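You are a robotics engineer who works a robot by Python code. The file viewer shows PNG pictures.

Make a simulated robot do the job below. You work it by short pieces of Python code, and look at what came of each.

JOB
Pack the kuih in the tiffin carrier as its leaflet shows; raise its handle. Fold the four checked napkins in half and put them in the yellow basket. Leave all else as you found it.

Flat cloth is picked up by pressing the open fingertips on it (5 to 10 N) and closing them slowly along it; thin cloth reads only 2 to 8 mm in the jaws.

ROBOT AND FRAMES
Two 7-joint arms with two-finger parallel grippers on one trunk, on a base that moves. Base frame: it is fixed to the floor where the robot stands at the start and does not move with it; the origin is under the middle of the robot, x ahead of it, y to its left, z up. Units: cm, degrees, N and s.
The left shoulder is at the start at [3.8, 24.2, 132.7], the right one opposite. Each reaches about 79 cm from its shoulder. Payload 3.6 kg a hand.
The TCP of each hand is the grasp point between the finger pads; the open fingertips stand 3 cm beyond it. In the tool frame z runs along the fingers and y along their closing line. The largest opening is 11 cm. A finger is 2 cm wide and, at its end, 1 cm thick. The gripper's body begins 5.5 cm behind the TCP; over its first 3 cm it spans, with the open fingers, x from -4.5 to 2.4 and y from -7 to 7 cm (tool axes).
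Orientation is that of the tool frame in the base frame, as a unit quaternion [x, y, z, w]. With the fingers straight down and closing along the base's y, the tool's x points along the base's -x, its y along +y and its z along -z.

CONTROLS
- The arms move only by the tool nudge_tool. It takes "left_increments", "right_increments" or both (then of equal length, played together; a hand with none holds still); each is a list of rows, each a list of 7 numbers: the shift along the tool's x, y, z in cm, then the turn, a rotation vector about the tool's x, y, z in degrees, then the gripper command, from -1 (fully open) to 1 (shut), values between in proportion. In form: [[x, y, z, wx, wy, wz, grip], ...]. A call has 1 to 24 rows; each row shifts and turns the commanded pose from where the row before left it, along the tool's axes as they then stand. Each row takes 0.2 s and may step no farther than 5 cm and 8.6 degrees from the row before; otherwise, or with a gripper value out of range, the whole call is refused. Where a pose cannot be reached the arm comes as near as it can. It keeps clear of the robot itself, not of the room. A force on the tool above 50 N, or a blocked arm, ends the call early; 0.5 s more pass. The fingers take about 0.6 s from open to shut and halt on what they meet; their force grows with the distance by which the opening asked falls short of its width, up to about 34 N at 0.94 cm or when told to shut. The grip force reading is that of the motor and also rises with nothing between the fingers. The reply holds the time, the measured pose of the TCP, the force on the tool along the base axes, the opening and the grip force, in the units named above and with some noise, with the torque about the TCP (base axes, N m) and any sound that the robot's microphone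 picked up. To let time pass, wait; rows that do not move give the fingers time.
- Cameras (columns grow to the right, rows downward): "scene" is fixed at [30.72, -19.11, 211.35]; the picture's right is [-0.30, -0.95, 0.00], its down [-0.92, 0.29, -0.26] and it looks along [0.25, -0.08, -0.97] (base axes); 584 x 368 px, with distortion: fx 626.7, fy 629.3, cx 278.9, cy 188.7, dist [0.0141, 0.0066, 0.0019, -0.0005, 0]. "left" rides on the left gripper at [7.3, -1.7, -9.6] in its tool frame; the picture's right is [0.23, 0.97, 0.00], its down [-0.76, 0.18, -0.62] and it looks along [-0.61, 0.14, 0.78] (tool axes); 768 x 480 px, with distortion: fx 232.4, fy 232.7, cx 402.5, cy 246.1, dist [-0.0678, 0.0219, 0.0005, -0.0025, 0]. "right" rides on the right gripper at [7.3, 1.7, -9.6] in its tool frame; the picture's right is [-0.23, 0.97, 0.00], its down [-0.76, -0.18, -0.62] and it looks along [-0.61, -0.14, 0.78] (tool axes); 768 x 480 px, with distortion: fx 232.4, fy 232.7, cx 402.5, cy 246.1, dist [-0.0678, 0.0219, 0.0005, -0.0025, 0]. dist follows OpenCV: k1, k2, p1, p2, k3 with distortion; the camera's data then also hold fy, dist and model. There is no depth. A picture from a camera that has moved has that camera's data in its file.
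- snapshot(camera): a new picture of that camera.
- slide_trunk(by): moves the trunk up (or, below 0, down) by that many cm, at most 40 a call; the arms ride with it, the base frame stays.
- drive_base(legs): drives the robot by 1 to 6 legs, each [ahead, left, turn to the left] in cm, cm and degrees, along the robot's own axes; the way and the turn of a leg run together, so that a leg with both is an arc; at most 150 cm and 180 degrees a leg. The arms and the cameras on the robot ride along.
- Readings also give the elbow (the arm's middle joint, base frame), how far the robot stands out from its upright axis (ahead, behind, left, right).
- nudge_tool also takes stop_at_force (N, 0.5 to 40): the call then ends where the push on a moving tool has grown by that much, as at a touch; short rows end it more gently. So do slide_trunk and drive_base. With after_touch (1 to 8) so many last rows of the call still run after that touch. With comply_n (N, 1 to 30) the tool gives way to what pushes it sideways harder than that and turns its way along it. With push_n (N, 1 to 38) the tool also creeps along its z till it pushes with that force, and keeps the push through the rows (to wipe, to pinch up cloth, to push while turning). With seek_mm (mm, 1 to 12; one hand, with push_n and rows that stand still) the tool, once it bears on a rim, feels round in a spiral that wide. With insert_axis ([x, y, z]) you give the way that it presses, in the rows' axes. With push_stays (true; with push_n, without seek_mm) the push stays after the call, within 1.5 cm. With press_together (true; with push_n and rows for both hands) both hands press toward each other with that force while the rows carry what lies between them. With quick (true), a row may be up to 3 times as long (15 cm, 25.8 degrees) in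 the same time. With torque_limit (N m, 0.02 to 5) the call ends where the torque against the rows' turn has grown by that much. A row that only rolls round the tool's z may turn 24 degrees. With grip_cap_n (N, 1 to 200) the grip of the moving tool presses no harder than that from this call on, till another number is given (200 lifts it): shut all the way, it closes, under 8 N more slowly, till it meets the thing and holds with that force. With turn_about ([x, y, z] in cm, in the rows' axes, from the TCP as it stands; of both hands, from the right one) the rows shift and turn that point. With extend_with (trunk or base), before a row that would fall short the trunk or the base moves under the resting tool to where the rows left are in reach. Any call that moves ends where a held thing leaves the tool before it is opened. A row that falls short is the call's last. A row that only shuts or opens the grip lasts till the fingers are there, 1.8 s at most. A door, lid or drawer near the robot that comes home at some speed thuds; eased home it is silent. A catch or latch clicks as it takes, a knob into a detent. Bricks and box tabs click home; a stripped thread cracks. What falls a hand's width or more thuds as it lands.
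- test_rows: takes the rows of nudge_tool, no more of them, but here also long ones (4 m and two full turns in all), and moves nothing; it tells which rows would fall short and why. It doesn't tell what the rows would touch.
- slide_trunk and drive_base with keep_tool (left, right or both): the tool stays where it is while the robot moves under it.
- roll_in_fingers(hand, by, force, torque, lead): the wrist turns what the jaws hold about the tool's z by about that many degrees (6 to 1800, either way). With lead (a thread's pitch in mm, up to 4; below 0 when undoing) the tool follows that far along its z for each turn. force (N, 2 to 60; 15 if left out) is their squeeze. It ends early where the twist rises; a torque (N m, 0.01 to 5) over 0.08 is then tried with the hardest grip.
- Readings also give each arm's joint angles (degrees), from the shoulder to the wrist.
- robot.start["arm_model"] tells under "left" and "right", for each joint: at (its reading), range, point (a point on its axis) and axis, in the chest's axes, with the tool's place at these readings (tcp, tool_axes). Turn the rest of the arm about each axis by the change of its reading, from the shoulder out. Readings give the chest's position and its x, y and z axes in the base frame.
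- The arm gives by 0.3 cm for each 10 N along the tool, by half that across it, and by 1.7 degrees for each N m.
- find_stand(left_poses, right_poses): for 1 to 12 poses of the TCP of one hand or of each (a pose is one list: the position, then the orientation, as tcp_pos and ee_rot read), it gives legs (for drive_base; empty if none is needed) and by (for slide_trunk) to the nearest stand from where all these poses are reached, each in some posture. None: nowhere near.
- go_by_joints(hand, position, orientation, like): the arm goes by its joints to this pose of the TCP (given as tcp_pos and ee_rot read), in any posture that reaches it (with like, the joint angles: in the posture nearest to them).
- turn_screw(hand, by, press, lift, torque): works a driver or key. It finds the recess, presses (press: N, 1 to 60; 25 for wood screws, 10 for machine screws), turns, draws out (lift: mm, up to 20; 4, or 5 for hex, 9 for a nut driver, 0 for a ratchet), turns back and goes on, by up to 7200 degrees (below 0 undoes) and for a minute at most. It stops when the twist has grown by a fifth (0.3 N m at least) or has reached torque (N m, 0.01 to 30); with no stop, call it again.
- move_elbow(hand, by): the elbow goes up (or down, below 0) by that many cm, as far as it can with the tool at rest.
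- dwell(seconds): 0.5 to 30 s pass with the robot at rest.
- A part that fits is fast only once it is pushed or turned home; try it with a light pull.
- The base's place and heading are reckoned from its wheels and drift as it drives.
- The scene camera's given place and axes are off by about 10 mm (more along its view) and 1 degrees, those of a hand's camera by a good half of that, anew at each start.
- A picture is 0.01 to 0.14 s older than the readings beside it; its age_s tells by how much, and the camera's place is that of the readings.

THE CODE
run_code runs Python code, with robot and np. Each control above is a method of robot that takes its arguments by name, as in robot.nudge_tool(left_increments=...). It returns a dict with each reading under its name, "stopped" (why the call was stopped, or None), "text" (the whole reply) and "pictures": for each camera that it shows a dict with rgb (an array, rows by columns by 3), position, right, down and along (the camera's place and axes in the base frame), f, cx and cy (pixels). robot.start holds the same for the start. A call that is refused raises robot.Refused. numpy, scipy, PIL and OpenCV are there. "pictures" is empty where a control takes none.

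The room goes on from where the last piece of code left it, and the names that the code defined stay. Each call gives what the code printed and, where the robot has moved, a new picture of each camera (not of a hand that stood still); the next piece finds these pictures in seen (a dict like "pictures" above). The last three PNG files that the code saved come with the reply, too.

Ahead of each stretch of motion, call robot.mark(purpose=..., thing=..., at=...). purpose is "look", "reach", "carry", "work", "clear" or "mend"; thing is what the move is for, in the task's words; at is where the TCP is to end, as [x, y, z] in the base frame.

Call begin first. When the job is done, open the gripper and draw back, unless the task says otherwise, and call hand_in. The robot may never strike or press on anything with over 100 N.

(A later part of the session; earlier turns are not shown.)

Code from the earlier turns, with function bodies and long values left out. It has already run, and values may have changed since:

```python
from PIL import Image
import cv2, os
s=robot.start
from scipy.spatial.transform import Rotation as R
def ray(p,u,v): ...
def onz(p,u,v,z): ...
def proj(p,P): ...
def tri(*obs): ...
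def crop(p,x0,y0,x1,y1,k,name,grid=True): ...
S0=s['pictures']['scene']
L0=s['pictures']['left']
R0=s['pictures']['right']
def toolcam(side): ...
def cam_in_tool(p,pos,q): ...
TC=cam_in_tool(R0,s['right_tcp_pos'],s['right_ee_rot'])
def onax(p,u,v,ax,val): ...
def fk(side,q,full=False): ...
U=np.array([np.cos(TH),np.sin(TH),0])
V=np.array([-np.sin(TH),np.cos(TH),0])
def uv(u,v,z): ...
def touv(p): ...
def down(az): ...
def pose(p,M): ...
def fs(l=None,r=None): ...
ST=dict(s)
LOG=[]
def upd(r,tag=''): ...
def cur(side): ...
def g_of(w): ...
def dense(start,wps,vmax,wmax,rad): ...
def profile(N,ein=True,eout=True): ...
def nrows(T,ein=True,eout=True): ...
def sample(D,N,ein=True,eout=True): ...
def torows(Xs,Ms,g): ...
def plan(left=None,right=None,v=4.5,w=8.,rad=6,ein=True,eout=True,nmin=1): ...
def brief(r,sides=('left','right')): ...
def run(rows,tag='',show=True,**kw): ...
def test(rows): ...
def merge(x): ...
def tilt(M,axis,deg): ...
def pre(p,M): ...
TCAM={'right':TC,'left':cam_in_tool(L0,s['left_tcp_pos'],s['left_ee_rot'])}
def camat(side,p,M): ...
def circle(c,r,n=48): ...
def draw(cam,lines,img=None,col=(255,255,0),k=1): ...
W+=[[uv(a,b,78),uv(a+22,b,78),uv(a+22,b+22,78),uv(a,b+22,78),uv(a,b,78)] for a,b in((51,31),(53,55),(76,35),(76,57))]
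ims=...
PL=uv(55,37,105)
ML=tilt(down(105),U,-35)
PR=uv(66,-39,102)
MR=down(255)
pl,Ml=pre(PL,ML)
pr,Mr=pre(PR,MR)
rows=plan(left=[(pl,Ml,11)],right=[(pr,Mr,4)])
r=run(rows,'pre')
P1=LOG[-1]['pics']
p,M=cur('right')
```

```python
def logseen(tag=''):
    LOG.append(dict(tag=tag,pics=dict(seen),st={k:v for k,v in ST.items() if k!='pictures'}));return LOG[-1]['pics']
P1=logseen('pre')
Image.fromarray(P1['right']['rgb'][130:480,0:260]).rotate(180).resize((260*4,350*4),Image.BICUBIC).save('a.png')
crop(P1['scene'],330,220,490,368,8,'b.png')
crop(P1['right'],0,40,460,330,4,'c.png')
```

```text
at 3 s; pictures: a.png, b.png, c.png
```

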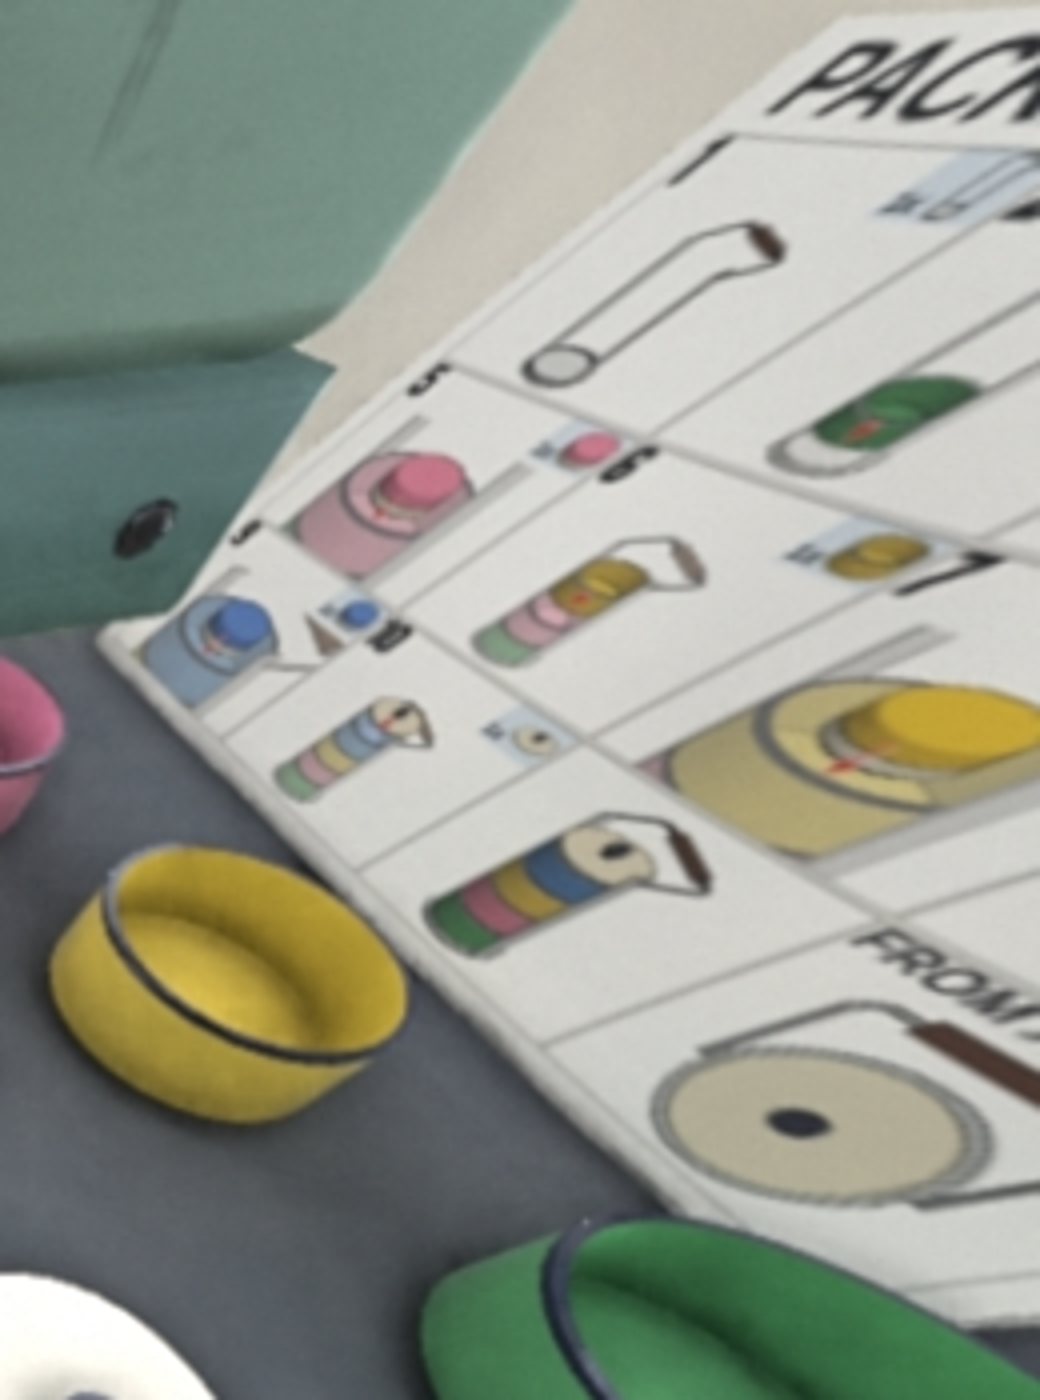

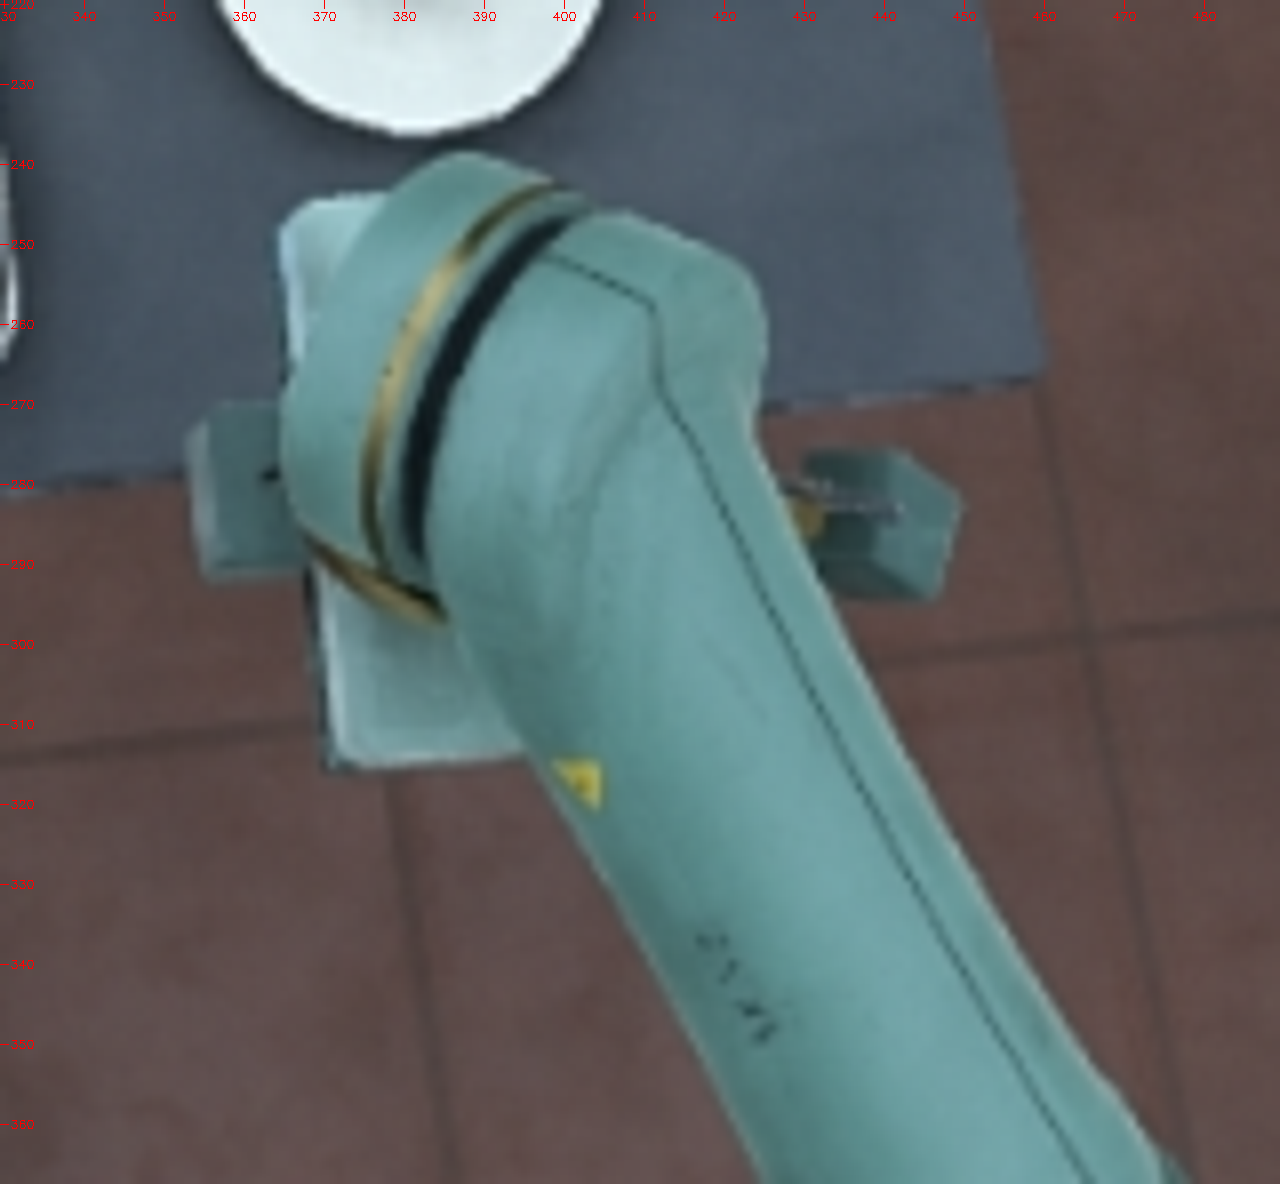

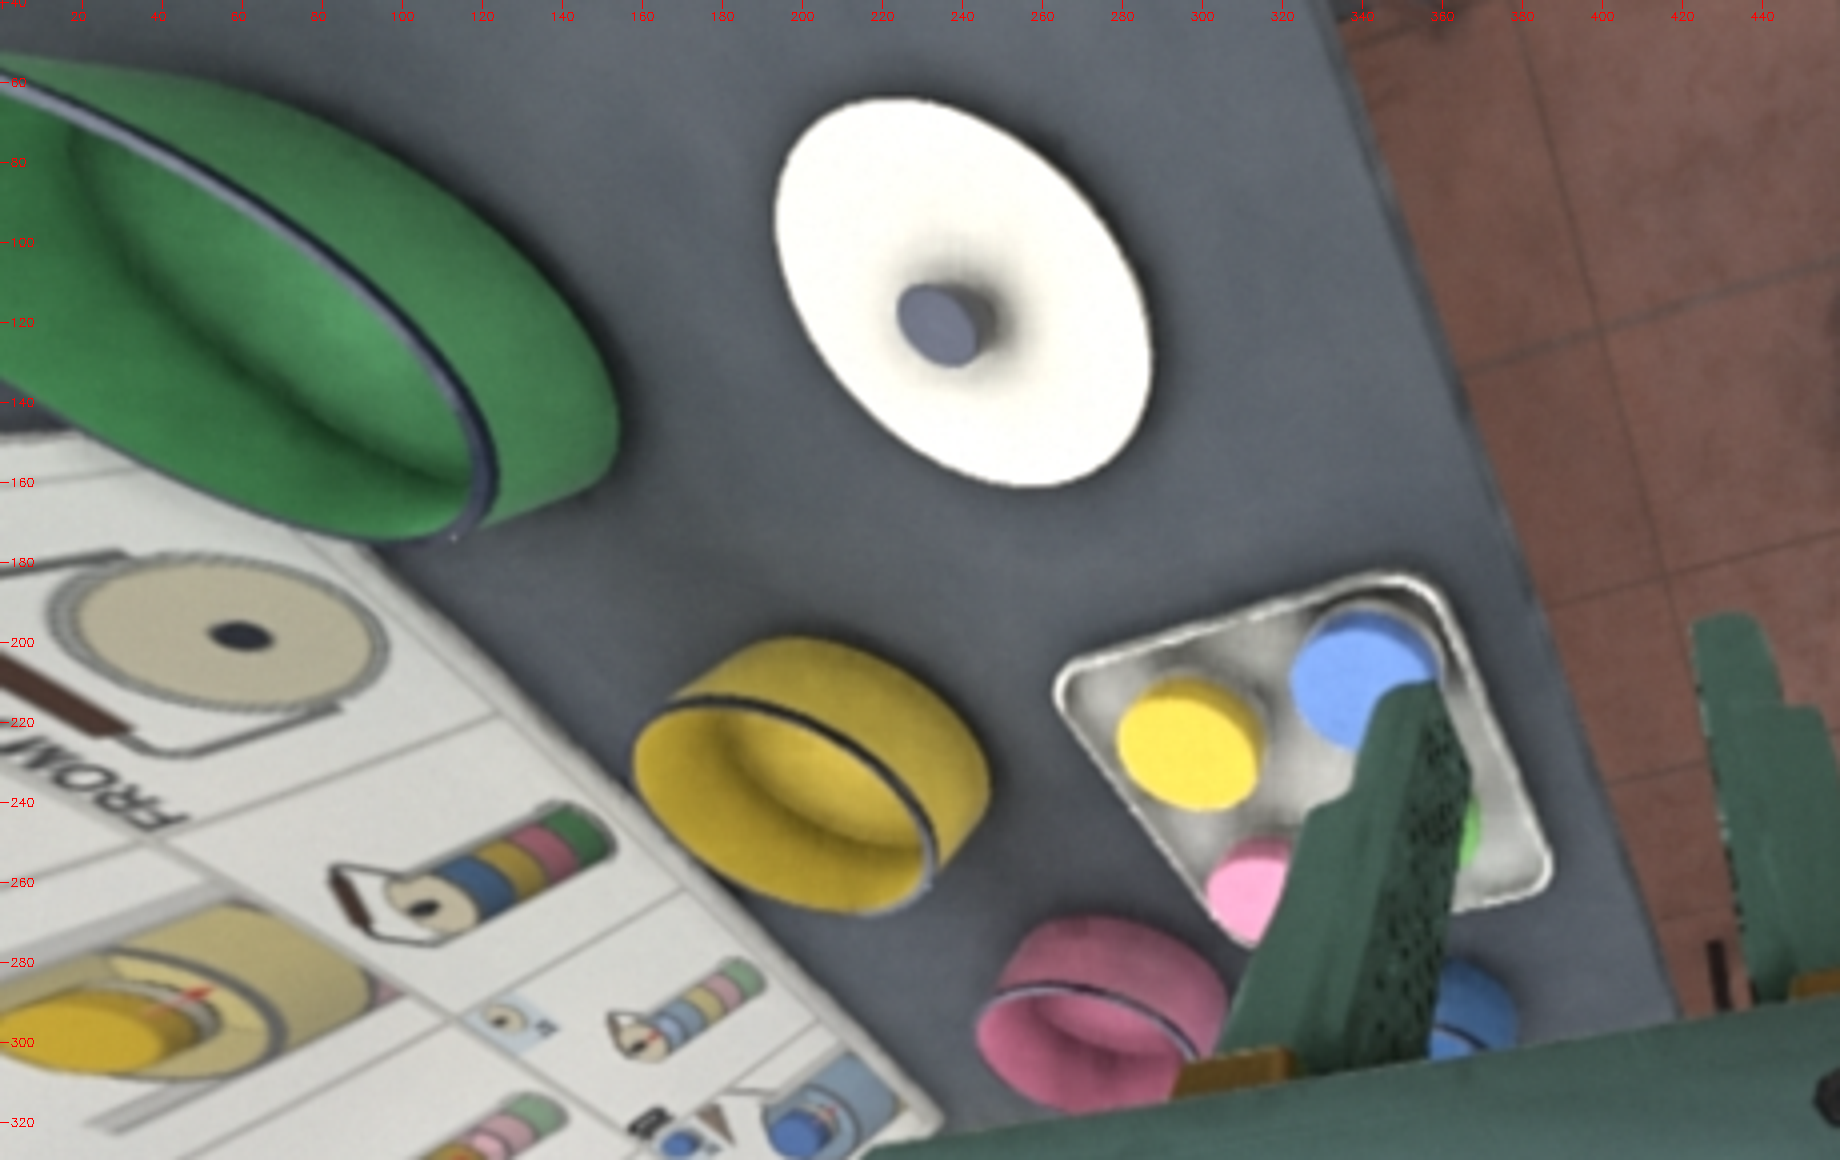

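```python
r=upd(robot.drive_base(legs=[[28.9,-1.0,-11.1]]));brief(r)
print(r['robot x, y, heading'],touv(ST['chest position']),r['stands out'])
```

```text
t 6.5 stopped: None
 left uv[ 55.15  37.13 105.03] az 108.6 z[ 0.   -0.57 -0.82] F[ 0.02 -0.1   0.  ] M[ 0.    0.   -0.01] open 10.99 gf 0.0 q[ -32   60   28  124  129 -103  -26] el[ 26.79  53.72 119.1 ]
 right uv[ 66.37 -38.83 102.02] az 255.2 z[-0. -0. -1.] F[0.26 0.25 0.5 ] M[-0.02  0.04  0.  ] open 3.92 gf 0.1 q[ 12  43   1 111 163 153  55] el[ 39.71 -43.53 110.8 ]
[29.1, -3.2, -11.2] [ 31.1    2.05 132.75] [43.0, 31.0, 59.0, 53.0]
at 6 s; pictures: scene, right, left
```

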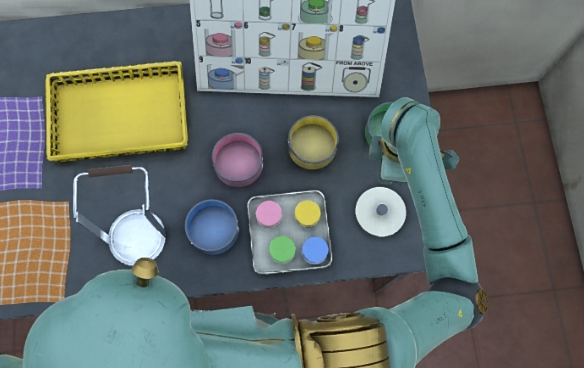

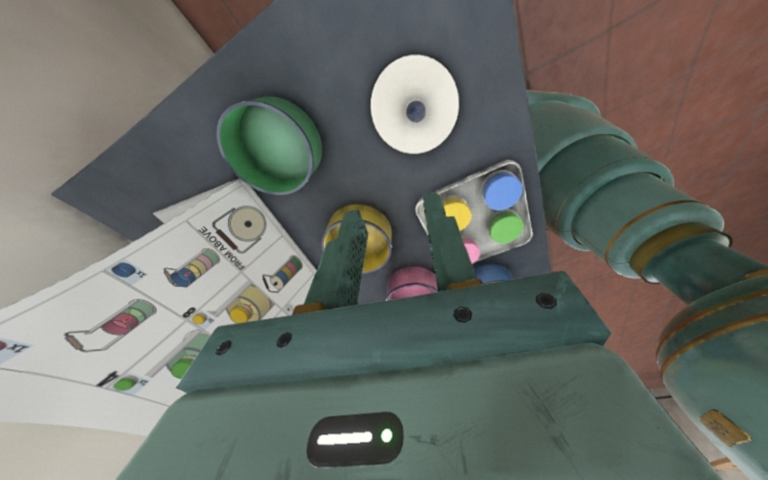

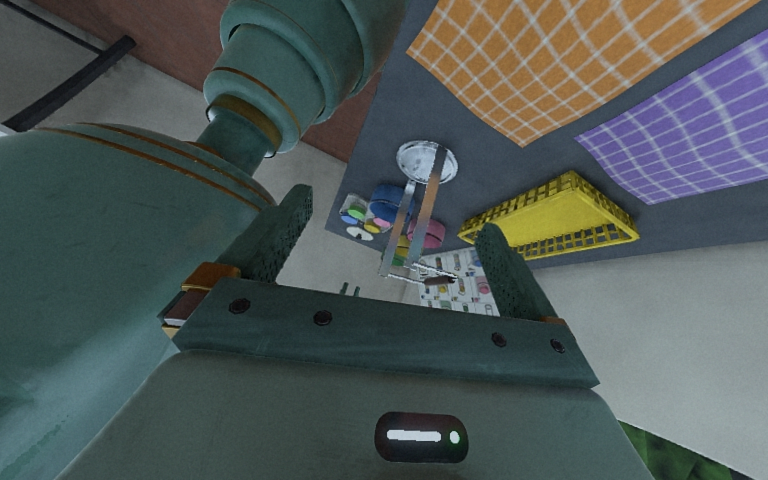

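```python
P2=logseen('stand')
crop(P2['right'],200,40,560,310,5,'a.png')
crop(P2['left'],320,120,500,310,8,'b.png')
crop(P2['left'],390,0,768,260,4,'c.png')
```

```text
at 6 s; pictures: a.png, b.png, c.png
```

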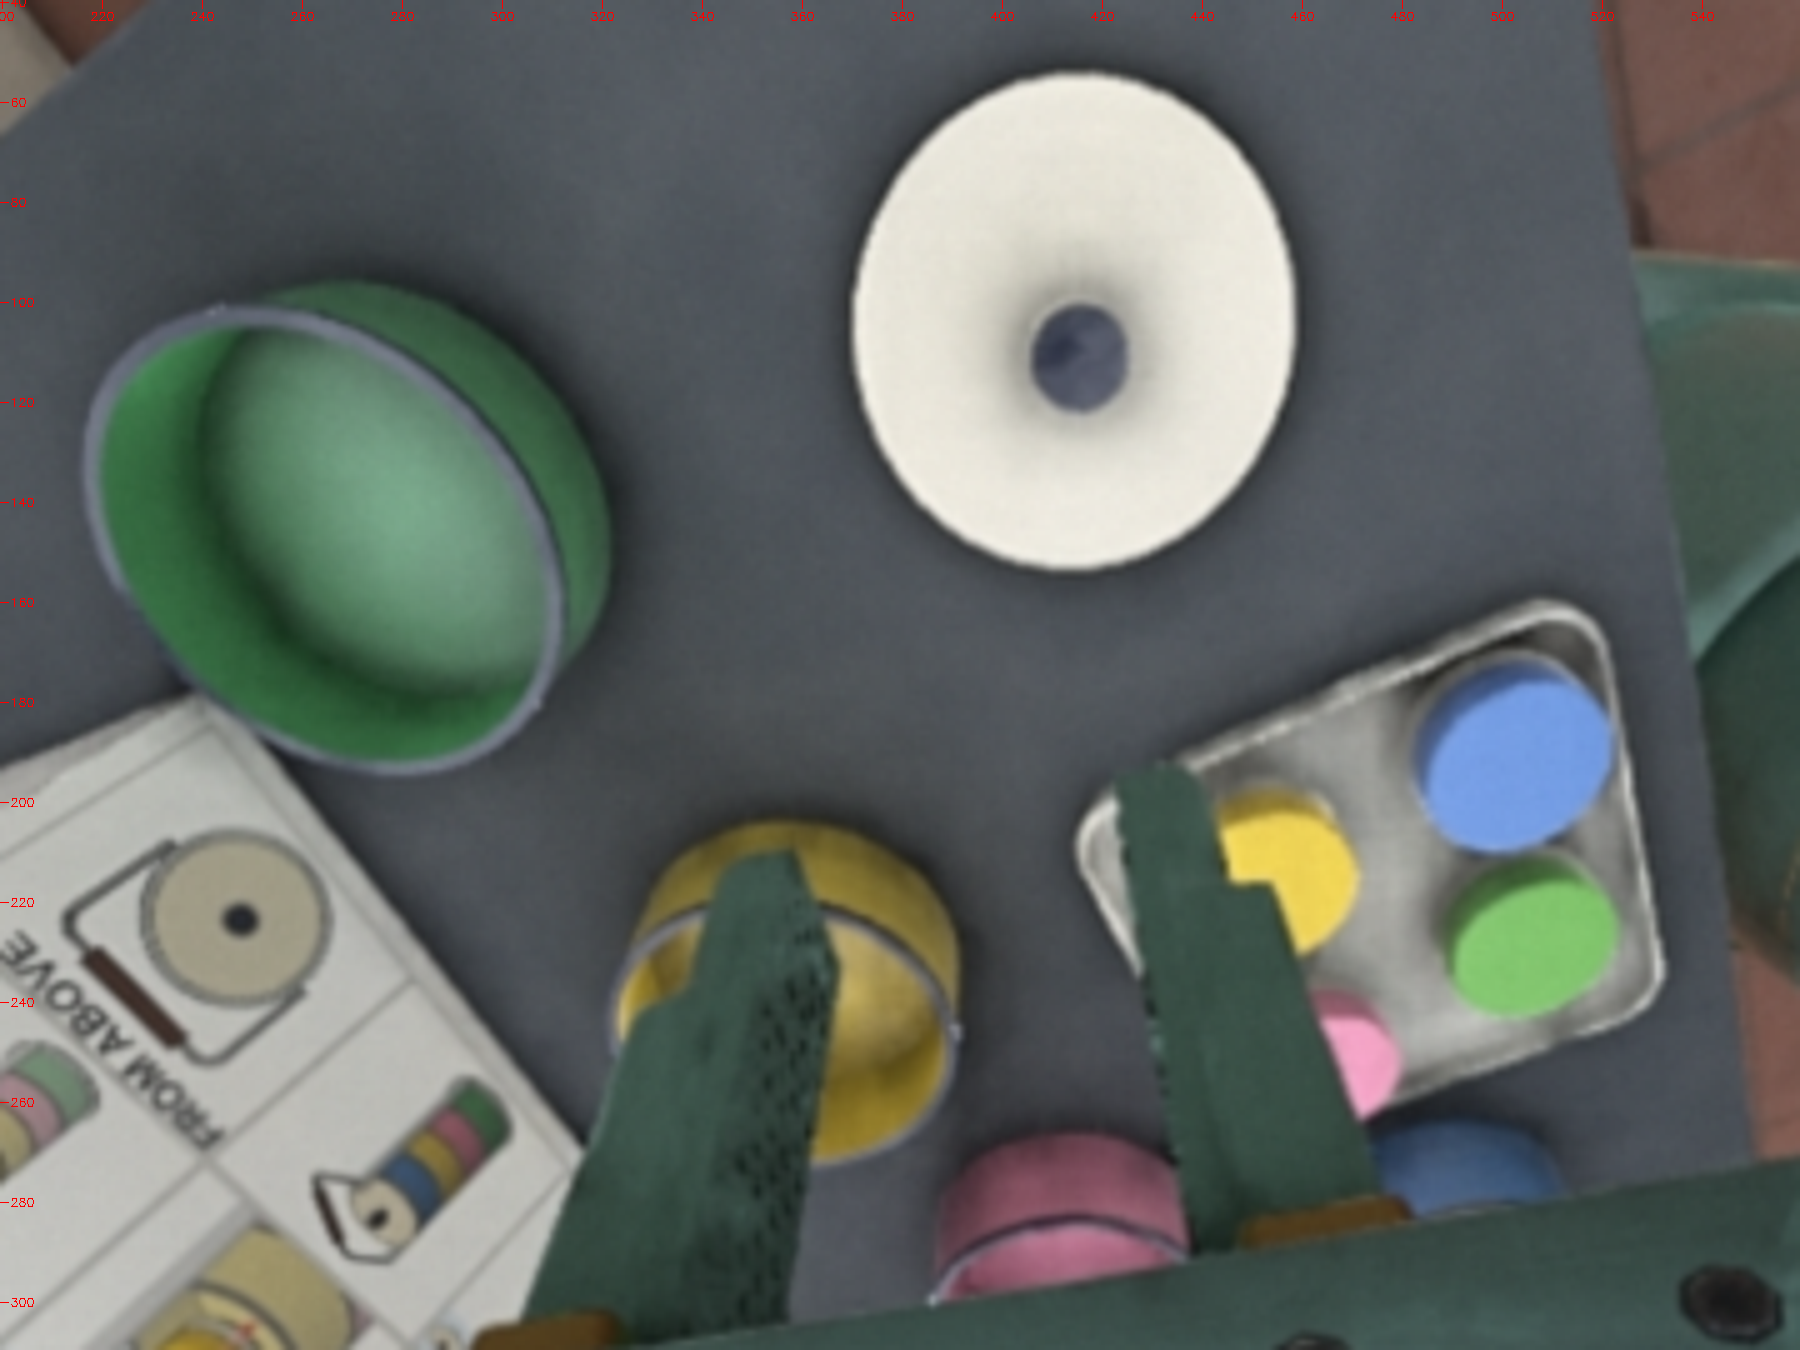

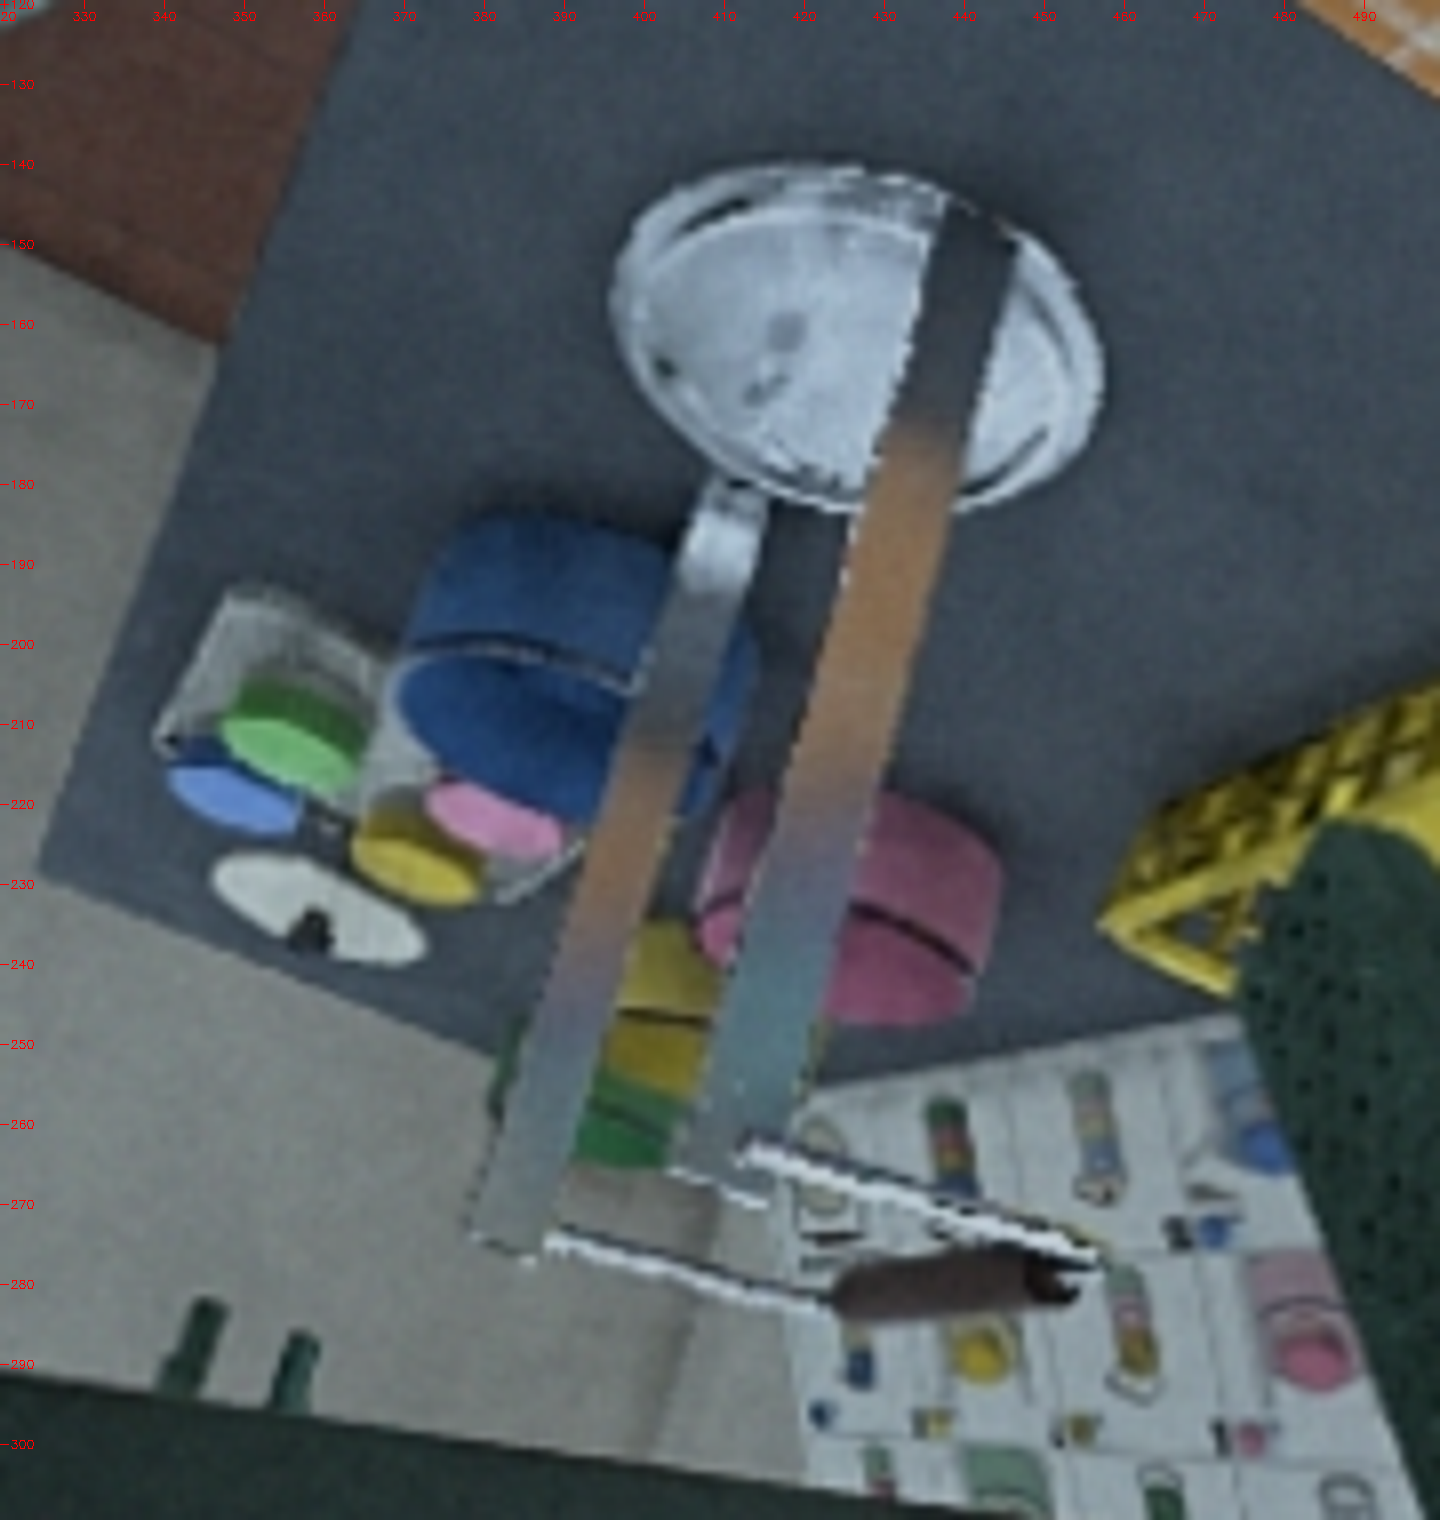

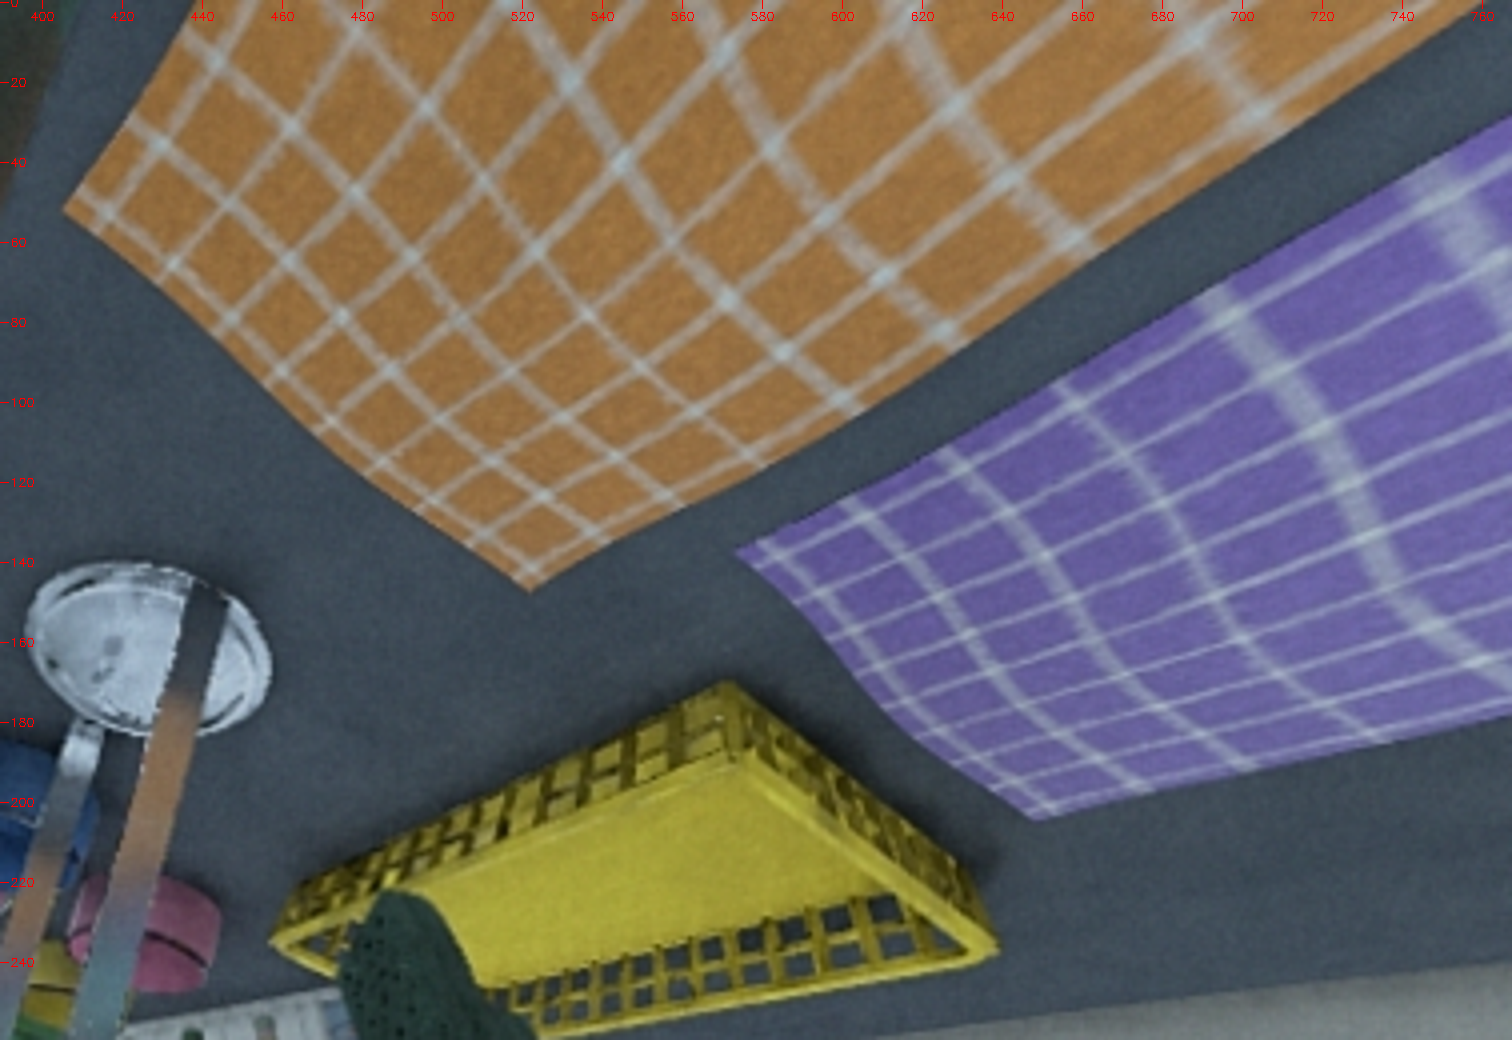

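```python
from scipy.optimize import least_squares
from scipy.ndimage import map_coordinates, gaussian_filter
VIEWS={}
def addview(name,side,pic,st,stand):
    d=dict(side=side,pic=pic,stand=stand)
    if side!='scene': d['p']=np.array(st[side+'_tcp_pos'],float);d['M']=R.from_quat(st[side+'_ee_rot']).as_matrix();d['w']=st[side+'_opening']
    VIEWS[name]=d
addview('S','scene',S0,None,1)
Lg={l['tag']:l for l in LOG}
for i,(tag,stand) in enumerate((('start',0),('pre',0),('stand',1))):
    for sd in('left','right'): addview(sd[0].upper()+str(i),sd,Lg[tag]['pics'][sd],Lg[tag]['st'],stand)
def orth(c):
    A=np.stack([c['right'],c['down'],c['along']],1);u_,_,vt=np.linalg.svd(A);return u_@vt
PAR={};PRI={}
def par(n,val,sig=None,mean=None):
    PAR[n]=np.array(val,float).ravel()
    if sig is not None: PRI[n]=(PAR[n].copy() if mean is None else np.array(mean,float),np.ones(len(PAR[n]))*sig)
par('cS',np.zeros(6),[.8,.8,1.2,.8,.8,.8]);par('cleft',np.zeros(6),[.4,.4,.4,.5,.5,.5]);par('cright',np.zeros(6),[.4,.4,.4,.5,.5,.5])
par('d0',np.zeros(3),[.5,.5,.5]);par('aleft',np.zeros(6),[.3,.3,.3,.3,.3,.3]);par('aright',np.zeros(6),[.01,.01,.01,.2,.2,.2])
for n,v in VIEWS.items():
    if v['side']!='scene': par('e'+n,np.zeros(6),[.12,.12,.12,.15,.15,.15])
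def rv(x): return R.from_rotvec(np.radians(x)).as_matrix()
def mk(base,pos,A):
    c=dict(base);c['position']=pos;c['right'],c['down'],c['along']=A.T;return c
def tcam(side,P=None):
    P=P or PAR;e=P['c'+side];t=TCAM[side];return mk(t,t['position']+e[:3],orth(t)@rv(e[3:]))
def toolpose(n,P=None):
    P=P or PAR;v=VIEWS[n];e=P['a'+v['side']]+P.get('e'+n,np.zeros(6))
    p=v['p']+e[:3];M=rv(e[3:])@v['M']
    k='d%d'%v['stand']
    if k in P:
        d=P[k];Q=rv([0,0,d[2]]);p=Q@p+np.r_[d[:2],0];M=Q@M
    return p,M
def cam(n,P=None):
    P=P or PAR;v=VIEWS[n]
    if v['side']=='scene':
        e=P['cS'];return mk(v['pic'],S0['position']+e[:3],orth(S0)@rv(e[3:]))
    p,M=toolpose(n,P);t=tcam(v['side'],P)
    c=mk(t,p+M@t['position'],M@orth(t));c['rgb']=v['pic']['rgb'];return c
def fproj(c,X):
    d=np.atleast_2d(X)-c['position'];z=d@c['along'];x=d@c['right']/z;y=d@c['down']/z
    k1,k2,p1,p2,_=c['dist'];r2=x*x+y*y;f=1+k1*r2+k2*r2*r2
    return np.stack([c['f']*(x*f+2*p1*x*y+p2*(r2+2*x*x))+c['cx'],c['fy']*(y*f+p1*(r2+2*y*y)+2*p2*x*y)+c['cy']],1)
crop(R0,280,165,520,260,8,'a.png');crop(L0,280,165,520,260,8,'b.png')
crop(P1['left'],340,140,768,310,4,'c.png')
```

```text
at 6 s; pictures: a.png, b.png, c.png
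```

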